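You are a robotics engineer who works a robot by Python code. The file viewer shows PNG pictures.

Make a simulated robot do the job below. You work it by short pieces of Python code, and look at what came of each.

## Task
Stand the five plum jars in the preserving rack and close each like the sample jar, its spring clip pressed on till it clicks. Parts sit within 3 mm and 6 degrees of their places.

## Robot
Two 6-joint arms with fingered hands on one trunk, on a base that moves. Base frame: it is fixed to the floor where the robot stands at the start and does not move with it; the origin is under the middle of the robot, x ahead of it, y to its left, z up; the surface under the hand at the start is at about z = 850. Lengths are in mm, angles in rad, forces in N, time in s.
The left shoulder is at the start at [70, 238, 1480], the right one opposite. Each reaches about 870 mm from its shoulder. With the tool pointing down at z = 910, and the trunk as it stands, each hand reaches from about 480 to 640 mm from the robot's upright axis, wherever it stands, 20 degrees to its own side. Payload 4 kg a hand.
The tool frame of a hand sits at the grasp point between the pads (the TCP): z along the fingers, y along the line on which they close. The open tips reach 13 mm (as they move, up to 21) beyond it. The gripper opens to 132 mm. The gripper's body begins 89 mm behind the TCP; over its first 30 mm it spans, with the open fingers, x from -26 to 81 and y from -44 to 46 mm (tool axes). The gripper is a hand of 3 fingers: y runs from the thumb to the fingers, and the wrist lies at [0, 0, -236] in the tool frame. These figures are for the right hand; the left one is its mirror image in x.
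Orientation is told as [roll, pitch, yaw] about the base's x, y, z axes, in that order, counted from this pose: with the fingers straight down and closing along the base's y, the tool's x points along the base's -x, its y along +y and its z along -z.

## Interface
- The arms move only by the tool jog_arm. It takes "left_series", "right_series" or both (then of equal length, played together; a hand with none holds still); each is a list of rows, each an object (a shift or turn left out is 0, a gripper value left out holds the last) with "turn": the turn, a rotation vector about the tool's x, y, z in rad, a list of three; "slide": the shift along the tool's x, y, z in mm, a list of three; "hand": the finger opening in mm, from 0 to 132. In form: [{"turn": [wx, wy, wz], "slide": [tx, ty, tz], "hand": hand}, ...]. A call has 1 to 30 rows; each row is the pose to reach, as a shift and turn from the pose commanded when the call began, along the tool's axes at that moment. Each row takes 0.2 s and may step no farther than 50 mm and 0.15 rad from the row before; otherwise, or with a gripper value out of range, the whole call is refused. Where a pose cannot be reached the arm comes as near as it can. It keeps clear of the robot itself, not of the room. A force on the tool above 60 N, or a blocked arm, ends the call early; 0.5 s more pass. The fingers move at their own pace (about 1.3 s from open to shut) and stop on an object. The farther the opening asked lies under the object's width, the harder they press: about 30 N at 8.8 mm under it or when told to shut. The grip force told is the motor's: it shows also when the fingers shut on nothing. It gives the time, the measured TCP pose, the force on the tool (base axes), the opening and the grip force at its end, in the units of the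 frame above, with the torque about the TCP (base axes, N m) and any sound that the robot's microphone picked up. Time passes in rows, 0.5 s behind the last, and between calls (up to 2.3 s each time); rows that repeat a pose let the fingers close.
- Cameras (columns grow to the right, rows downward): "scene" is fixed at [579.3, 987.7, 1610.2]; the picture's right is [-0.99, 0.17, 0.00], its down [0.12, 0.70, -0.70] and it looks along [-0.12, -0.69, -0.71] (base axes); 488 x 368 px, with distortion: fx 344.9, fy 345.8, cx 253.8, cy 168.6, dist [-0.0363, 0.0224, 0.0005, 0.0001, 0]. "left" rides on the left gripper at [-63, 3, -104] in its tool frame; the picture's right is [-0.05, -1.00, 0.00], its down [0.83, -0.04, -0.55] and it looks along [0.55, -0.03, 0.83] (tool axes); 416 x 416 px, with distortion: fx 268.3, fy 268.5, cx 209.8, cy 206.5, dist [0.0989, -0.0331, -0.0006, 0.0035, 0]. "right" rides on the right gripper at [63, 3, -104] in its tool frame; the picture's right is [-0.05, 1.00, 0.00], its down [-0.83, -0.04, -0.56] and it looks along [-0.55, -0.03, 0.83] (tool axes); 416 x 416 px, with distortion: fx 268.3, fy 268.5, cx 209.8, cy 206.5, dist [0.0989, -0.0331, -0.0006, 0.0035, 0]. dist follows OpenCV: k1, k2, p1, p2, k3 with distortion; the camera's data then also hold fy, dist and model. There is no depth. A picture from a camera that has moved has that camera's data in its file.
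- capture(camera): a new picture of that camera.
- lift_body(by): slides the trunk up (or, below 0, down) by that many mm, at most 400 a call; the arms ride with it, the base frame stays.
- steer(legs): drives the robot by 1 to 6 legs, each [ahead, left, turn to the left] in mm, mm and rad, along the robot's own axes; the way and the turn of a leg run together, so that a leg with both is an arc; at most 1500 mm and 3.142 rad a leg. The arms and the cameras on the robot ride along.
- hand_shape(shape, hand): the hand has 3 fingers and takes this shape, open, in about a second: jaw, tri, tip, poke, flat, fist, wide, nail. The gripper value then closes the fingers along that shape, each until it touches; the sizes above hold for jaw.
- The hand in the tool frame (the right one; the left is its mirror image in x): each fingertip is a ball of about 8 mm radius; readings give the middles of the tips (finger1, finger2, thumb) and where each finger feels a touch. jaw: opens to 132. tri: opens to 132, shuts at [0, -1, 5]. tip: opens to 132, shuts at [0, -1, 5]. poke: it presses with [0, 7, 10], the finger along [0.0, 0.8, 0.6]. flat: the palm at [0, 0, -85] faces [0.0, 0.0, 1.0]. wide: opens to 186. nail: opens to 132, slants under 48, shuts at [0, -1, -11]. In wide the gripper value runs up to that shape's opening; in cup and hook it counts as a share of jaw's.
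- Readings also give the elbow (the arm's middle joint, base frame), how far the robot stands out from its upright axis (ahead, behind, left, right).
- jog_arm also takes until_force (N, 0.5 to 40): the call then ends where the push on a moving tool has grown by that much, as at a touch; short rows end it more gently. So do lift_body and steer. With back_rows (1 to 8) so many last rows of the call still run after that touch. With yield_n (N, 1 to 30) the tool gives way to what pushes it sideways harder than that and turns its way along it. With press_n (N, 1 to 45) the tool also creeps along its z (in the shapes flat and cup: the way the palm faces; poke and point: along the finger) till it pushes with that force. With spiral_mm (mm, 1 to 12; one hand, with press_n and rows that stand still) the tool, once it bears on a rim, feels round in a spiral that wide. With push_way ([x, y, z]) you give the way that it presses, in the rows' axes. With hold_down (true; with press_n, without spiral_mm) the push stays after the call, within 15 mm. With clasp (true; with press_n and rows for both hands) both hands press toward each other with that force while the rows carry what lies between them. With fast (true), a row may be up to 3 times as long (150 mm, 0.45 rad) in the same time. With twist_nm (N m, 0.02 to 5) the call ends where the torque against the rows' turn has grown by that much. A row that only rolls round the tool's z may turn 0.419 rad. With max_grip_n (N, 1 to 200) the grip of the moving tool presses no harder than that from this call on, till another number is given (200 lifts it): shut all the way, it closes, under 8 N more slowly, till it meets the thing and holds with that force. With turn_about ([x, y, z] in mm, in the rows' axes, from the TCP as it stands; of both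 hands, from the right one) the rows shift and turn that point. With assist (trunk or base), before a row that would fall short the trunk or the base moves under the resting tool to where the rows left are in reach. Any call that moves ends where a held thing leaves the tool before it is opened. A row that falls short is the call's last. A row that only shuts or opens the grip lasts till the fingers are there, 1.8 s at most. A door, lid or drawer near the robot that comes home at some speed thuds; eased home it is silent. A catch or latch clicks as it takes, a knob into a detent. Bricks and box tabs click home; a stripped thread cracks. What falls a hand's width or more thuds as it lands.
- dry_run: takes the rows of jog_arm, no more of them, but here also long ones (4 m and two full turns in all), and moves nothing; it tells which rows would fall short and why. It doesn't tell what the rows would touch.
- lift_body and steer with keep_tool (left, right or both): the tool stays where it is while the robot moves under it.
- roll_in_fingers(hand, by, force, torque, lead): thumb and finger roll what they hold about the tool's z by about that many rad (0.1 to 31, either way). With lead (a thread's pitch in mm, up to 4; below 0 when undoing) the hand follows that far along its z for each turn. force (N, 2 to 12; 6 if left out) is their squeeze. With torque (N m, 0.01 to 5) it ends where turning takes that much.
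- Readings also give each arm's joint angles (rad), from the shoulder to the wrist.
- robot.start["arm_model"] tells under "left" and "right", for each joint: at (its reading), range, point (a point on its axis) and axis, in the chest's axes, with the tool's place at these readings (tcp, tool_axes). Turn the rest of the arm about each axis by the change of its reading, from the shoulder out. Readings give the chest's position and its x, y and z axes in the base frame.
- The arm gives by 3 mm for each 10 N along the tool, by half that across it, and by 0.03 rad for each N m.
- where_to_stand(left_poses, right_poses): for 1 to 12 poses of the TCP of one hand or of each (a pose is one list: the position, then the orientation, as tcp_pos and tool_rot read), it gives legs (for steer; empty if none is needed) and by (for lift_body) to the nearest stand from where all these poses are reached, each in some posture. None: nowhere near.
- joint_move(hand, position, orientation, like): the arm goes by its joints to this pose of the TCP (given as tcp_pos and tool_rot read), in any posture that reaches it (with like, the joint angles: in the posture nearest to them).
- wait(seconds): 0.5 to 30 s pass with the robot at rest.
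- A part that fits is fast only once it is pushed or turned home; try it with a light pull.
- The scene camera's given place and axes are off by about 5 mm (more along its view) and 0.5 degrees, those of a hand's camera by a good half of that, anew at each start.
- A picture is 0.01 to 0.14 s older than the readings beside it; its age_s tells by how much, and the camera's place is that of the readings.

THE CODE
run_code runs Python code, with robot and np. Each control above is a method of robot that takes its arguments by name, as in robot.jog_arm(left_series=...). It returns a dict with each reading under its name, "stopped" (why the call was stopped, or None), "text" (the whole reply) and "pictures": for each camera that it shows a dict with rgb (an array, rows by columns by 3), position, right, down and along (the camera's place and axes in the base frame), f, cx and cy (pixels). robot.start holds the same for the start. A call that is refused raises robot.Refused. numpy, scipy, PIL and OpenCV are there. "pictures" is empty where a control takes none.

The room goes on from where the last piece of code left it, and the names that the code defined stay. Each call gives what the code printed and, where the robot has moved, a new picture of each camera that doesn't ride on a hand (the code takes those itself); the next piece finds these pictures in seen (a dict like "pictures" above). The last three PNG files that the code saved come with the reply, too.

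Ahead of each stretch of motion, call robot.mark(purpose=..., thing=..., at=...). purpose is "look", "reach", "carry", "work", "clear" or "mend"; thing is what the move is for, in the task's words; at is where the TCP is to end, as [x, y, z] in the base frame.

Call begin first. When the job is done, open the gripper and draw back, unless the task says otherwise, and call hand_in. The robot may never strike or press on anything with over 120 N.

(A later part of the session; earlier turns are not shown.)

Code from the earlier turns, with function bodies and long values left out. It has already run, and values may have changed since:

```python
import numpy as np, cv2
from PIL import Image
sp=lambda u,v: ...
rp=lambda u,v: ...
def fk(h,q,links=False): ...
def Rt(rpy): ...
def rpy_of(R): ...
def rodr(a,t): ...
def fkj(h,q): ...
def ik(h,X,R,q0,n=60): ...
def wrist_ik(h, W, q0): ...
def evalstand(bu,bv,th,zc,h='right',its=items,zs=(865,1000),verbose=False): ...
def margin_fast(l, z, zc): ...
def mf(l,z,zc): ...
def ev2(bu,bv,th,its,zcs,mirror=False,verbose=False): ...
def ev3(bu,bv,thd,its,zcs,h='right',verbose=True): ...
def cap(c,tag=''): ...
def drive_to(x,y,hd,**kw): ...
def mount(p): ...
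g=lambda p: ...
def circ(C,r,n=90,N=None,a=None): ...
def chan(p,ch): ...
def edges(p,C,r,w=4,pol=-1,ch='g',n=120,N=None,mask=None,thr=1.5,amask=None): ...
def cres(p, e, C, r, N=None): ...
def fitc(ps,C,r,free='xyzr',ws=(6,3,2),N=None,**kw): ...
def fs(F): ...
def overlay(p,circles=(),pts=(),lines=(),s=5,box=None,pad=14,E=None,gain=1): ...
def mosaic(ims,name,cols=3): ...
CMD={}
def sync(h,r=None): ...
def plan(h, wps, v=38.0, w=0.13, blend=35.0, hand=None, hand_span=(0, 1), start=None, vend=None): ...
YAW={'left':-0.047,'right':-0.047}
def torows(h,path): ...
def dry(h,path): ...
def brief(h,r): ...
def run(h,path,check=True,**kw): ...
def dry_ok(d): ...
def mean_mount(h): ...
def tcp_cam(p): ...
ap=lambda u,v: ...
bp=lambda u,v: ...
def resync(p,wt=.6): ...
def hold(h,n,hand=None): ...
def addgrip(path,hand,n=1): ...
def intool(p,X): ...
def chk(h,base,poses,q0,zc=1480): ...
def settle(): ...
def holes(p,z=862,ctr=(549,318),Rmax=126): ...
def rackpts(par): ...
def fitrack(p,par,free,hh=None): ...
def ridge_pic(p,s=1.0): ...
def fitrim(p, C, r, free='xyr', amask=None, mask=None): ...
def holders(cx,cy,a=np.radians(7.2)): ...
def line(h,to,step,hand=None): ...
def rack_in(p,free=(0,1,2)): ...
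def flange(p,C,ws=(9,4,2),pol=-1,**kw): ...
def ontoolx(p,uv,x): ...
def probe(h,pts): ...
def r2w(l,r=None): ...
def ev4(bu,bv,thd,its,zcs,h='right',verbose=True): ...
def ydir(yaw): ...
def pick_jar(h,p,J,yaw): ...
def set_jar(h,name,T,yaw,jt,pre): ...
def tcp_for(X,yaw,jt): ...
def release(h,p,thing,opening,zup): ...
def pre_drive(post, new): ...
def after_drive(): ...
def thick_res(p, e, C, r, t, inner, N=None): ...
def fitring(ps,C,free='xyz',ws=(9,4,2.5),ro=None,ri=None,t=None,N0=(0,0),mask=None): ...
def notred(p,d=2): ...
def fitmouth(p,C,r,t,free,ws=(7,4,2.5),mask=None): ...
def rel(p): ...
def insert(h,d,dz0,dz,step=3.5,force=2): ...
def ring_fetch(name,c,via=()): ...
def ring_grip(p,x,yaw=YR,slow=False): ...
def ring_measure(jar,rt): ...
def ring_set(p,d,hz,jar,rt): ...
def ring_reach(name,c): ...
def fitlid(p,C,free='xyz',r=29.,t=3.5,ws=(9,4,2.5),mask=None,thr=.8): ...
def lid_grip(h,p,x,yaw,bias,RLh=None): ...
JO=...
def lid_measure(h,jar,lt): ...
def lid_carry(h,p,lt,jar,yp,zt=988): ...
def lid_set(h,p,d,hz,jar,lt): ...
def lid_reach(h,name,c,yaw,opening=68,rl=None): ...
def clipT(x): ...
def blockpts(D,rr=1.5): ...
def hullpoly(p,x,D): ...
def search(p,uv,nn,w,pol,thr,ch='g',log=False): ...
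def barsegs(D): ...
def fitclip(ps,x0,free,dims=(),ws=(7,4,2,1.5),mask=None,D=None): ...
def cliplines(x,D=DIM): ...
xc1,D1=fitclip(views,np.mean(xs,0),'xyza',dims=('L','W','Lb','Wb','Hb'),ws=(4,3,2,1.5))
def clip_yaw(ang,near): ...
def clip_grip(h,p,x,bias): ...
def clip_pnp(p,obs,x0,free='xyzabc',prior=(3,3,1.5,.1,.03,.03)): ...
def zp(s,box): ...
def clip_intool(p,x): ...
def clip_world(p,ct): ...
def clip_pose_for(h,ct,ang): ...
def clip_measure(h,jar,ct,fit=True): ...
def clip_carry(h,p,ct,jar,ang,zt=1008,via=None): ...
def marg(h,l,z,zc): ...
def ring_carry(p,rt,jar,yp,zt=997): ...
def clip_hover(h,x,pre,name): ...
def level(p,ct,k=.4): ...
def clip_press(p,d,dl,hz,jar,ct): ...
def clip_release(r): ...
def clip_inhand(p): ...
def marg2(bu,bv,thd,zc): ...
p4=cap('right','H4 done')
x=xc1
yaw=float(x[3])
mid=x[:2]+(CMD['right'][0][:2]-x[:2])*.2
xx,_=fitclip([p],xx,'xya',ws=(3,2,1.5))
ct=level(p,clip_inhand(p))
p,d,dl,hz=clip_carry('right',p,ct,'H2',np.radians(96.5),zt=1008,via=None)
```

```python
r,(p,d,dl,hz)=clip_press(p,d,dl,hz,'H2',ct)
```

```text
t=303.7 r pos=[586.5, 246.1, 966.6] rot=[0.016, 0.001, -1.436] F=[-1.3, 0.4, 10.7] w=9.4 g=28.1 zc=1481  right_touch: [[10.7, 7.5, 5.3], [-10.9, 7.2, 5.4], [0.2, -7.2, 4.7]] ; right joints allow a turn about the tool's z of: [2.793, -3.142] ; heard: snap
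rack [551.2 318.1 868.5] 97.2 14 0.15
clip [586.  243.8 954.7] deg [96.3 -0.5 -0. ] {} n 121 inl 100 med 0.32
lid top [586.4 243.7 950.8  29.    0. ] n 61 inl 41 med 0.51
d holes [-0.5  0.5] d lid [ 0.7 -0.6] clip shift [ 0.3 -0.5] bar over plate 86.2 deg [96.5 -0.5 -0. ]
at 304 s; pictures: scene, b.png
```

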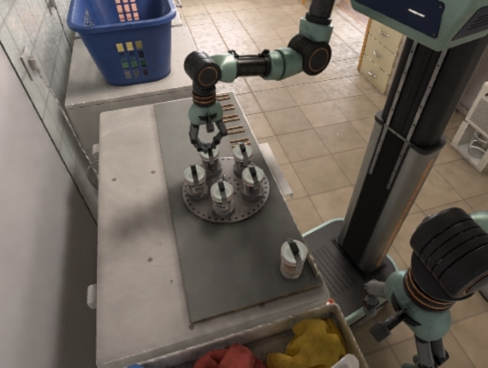

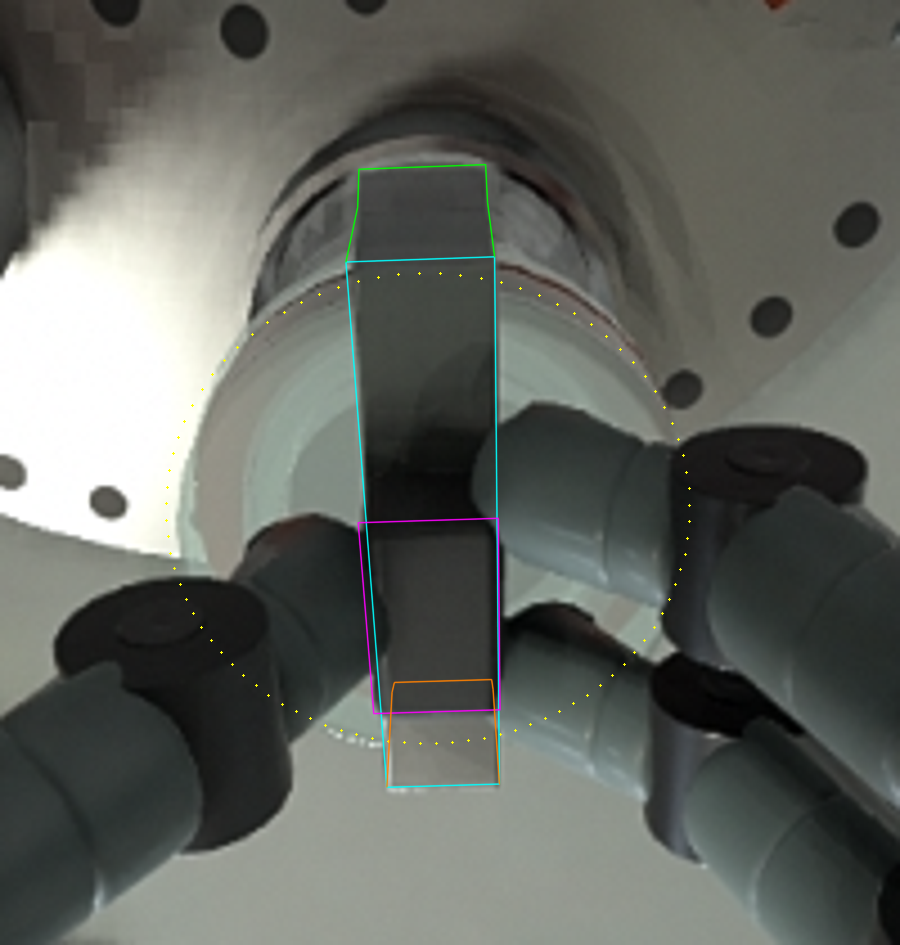

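```python
c=clip_release(r)
cands=[((470,165,1050),(0,0,.75)),((480,160,1040),(0,0,.75)),((490,150,1030),(0,0,.8)),((500,140,1020),(0,0,.9))]
ok=None
for pos,o in cands:
    path=plan('right',[((c[0],c[1],1012),None),(pos,o)],blend=[16],hand=110,hand_span=(.3,1))
    dr=dry('right',path);print(len(path),dr['text'][:200])
    if dry_ok(dr): ok=(pos,o,path);break
assert ok
robot.mark(purpose='clear',thing='closed jars in the rack',at=[float(v) for v in ok[0]])
rr=run('right',ok[2])
pf=cap('right','final');ps=cap('scene','final');pl=cap('left','final')
Image.fromarray(pf['rgb']).resize((1040,1040),Image.LANCZOS).save('a.png')
Image.fromarray(ps['rgb']).crop((160,120,330,300)).resize((1020,1080),Image.LANCZOS).save('b.png')
```

```text
t=305.0 r pos=[587.8, 244.7, 966.9] rot=[0.011, -0.002, -1.438] F=[-0.4, -0.3, -0.8] w=22.6 g=0.0 zc=1480  right joints allow a turn about the tool's z of: [2.793, -3.142]
20 right hand would fall short: row 13, 14, 15, 16, 17, 18, 19, 20 (row 13: joint 5 at its end (1 is at the shoulder); short by 9.0 mm and 0.122 rad; no clear posture reaches the last pose from here; it 
20 every row is in reach
right fingertips at the last pose, as now bent (base frame): [[458.0, 166.0, 1034.0], [475.0, 182.0, 1034.0], [493.0, 146.0, 1035.0]]
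t=309.4 r pos=[479.0, 158.7, 1038.3] rot=[-0.001, -0.006, 0.754] F=[-0.2, -1.0, 0.7] w=109.4 g=0.0 zc=1479  right joints allow a turn about the tool's z of: [4.712, -1.047]
at 309 s; pictures: scene, a.png, b.png
```

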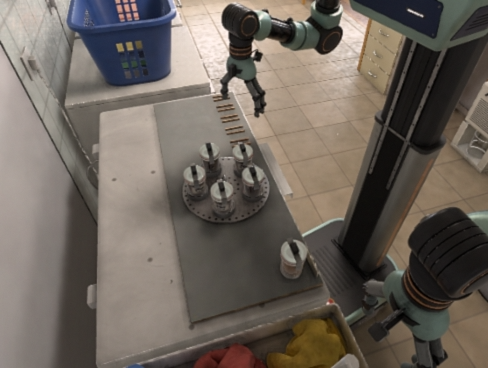

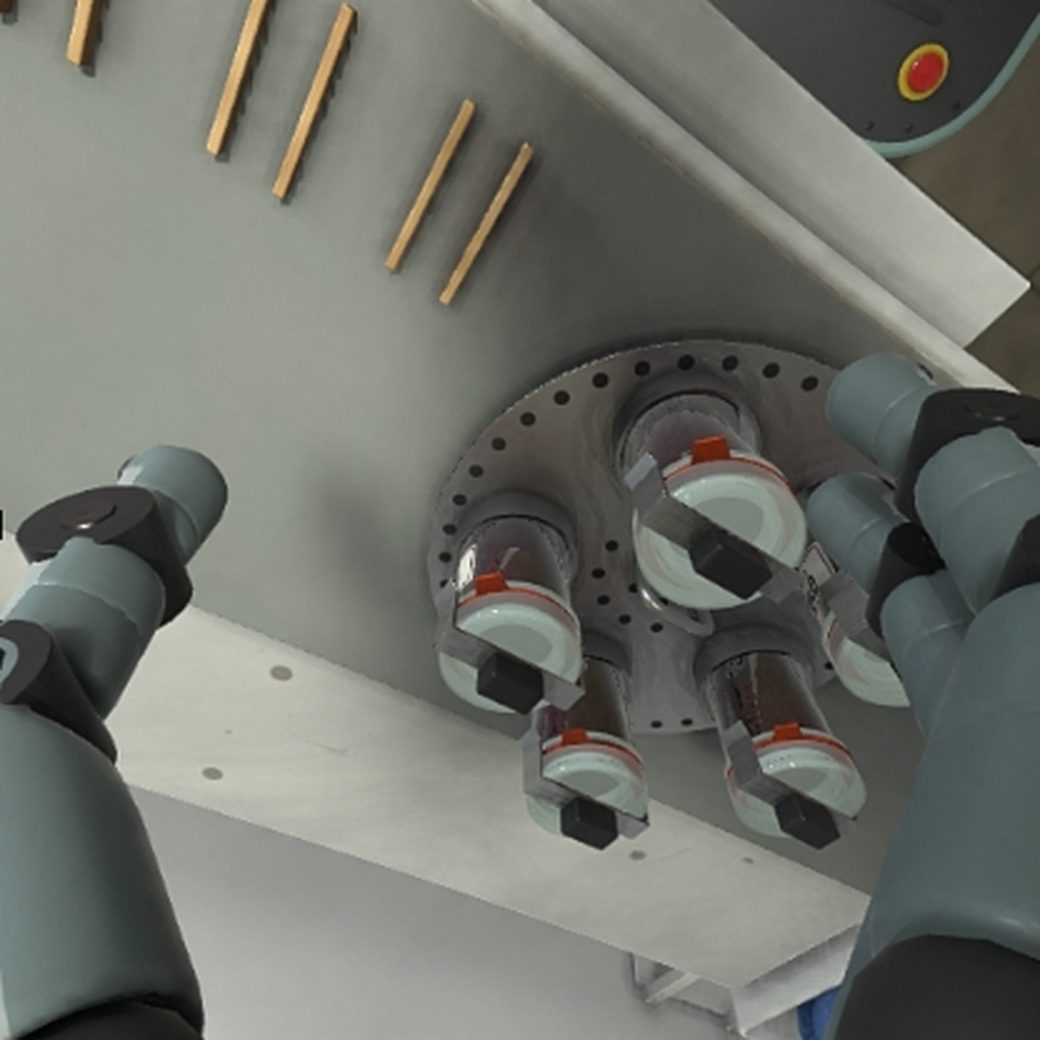

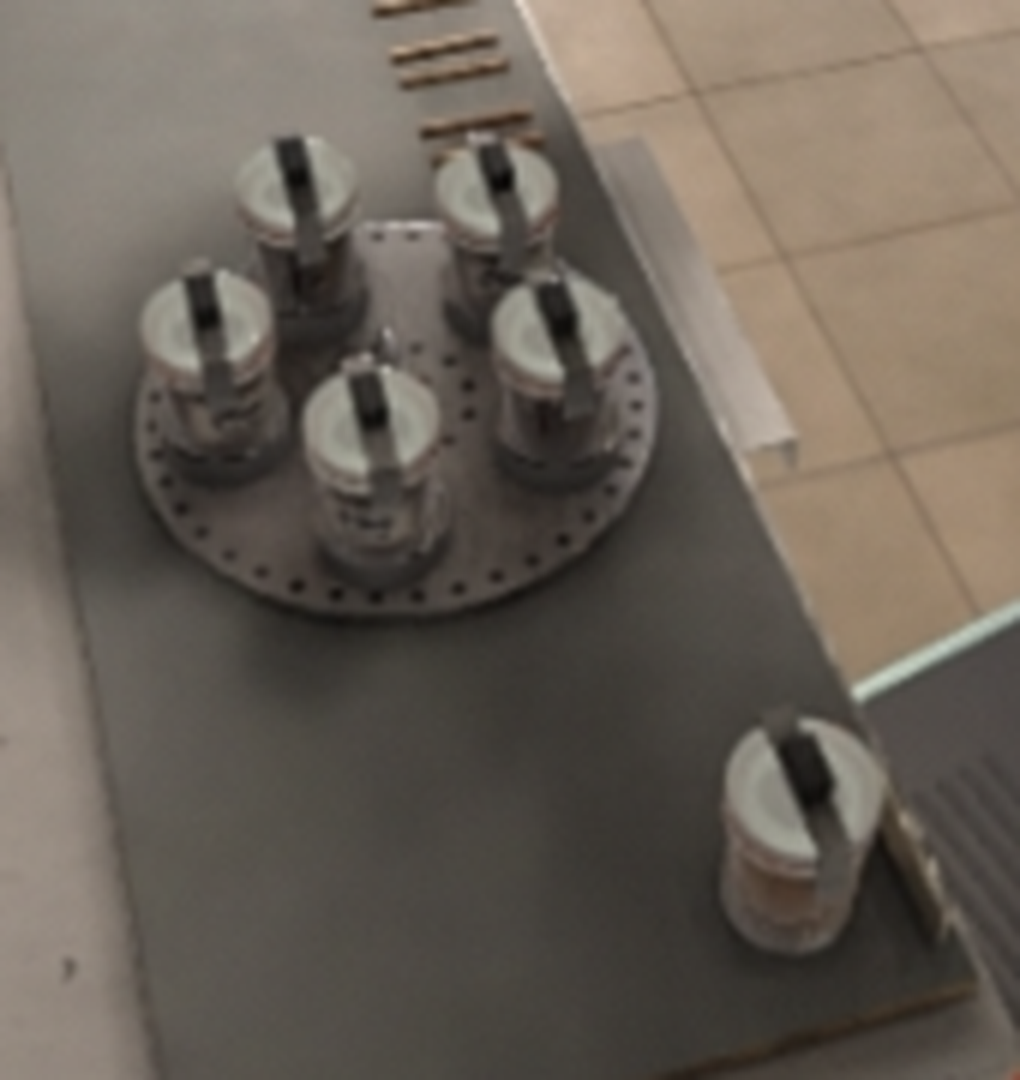

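```python
for pic,names,fn in ((pf,['H1','H2','H3','H5'],'a.png'),(p4,['H4','H3'],'b.png')):
    par=rack_in(pic);Hh=holders(*par[:2]);L=[]
    for n in names:
        x0=np.r_[Hh[n]+JO[n],par[2]+86.3,np.radians(96.5)]
        try:
            xf,_=fitclip([pic],x0,'xya',ws=(3,2,1.5))
            print('   ',n,'off holder',(xf[:2]-Hh[n]).round(1),'angle',np.degrees(xf[3]).round(1))
        except Exception as e: print(n,e)
        L+=list(cliplines(np.r_[x0,0,0]))
    box=(165,150,375,350) if fn=='a.png' else (120,50,300,320)
    Image.fromarray(overlay(pic,lines=L,s=5 if fn=='a.png' else 4,box=box)).save(fn)
```

```text
rack [554.8 319.5 869. ] 97.2 18 0.12
clip [636.4 329.6 955.3] deg [94.6  0.   0. ] {} n 130 inl 117 med 0.29
    H1 off holder [ 0.2 -0.2] angle 94.6
clip [589.1 244.4 955.3] deg [95.7  0.   0. ] {} n 138 inl 114 med 0.28
    H2 off holder [-0.6 -0.9] angle 95.7
clip [495.6 263.3 955.3] deg [96.4  0.   0. ] {} n 128 inl 115 med 0.26
    H3 off holder [ 0.6 -0.1] angle 96.4
clip [570.5 400.7 955.3] deg [94.1  0.   0. ] {} n 125 inl 109 med 0.29
    H5 off holder [0.3 0.6] angle 94.1
rack [551.1 319.2 868.2] 97.2 17 0.1
clip [479.  359.6 954.5] deg [96.8  0.   0. ] {} n 138 inl 123 med 0.29
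    H4 off holder [-0.2  0.9] angle 96.8
clip [491.9 263.2 954.5] deg [96.5  0.   0. ] {} n 137 inl 119 med 0.16
    H3 off holder [0.5 0.1] angle 96.5
at 309 s; pictures: a.png, b.png
```

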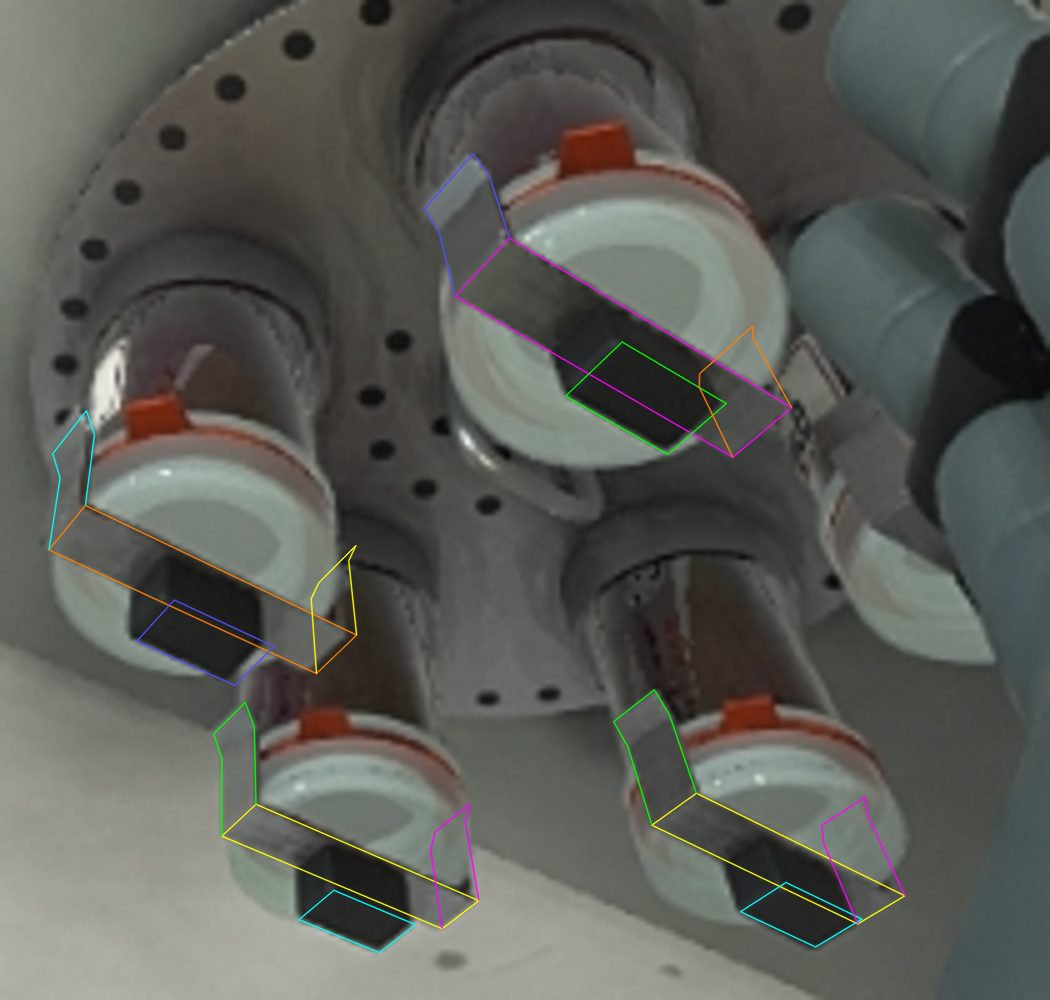

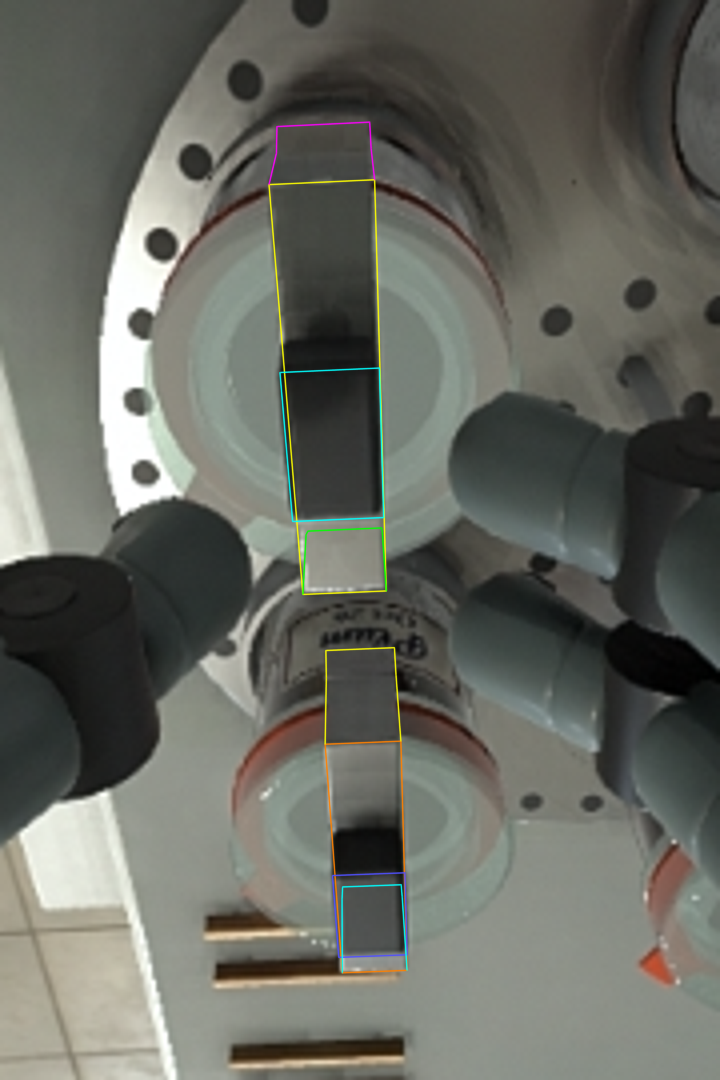

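Request:
hand_in()

```text
Handed in.
```

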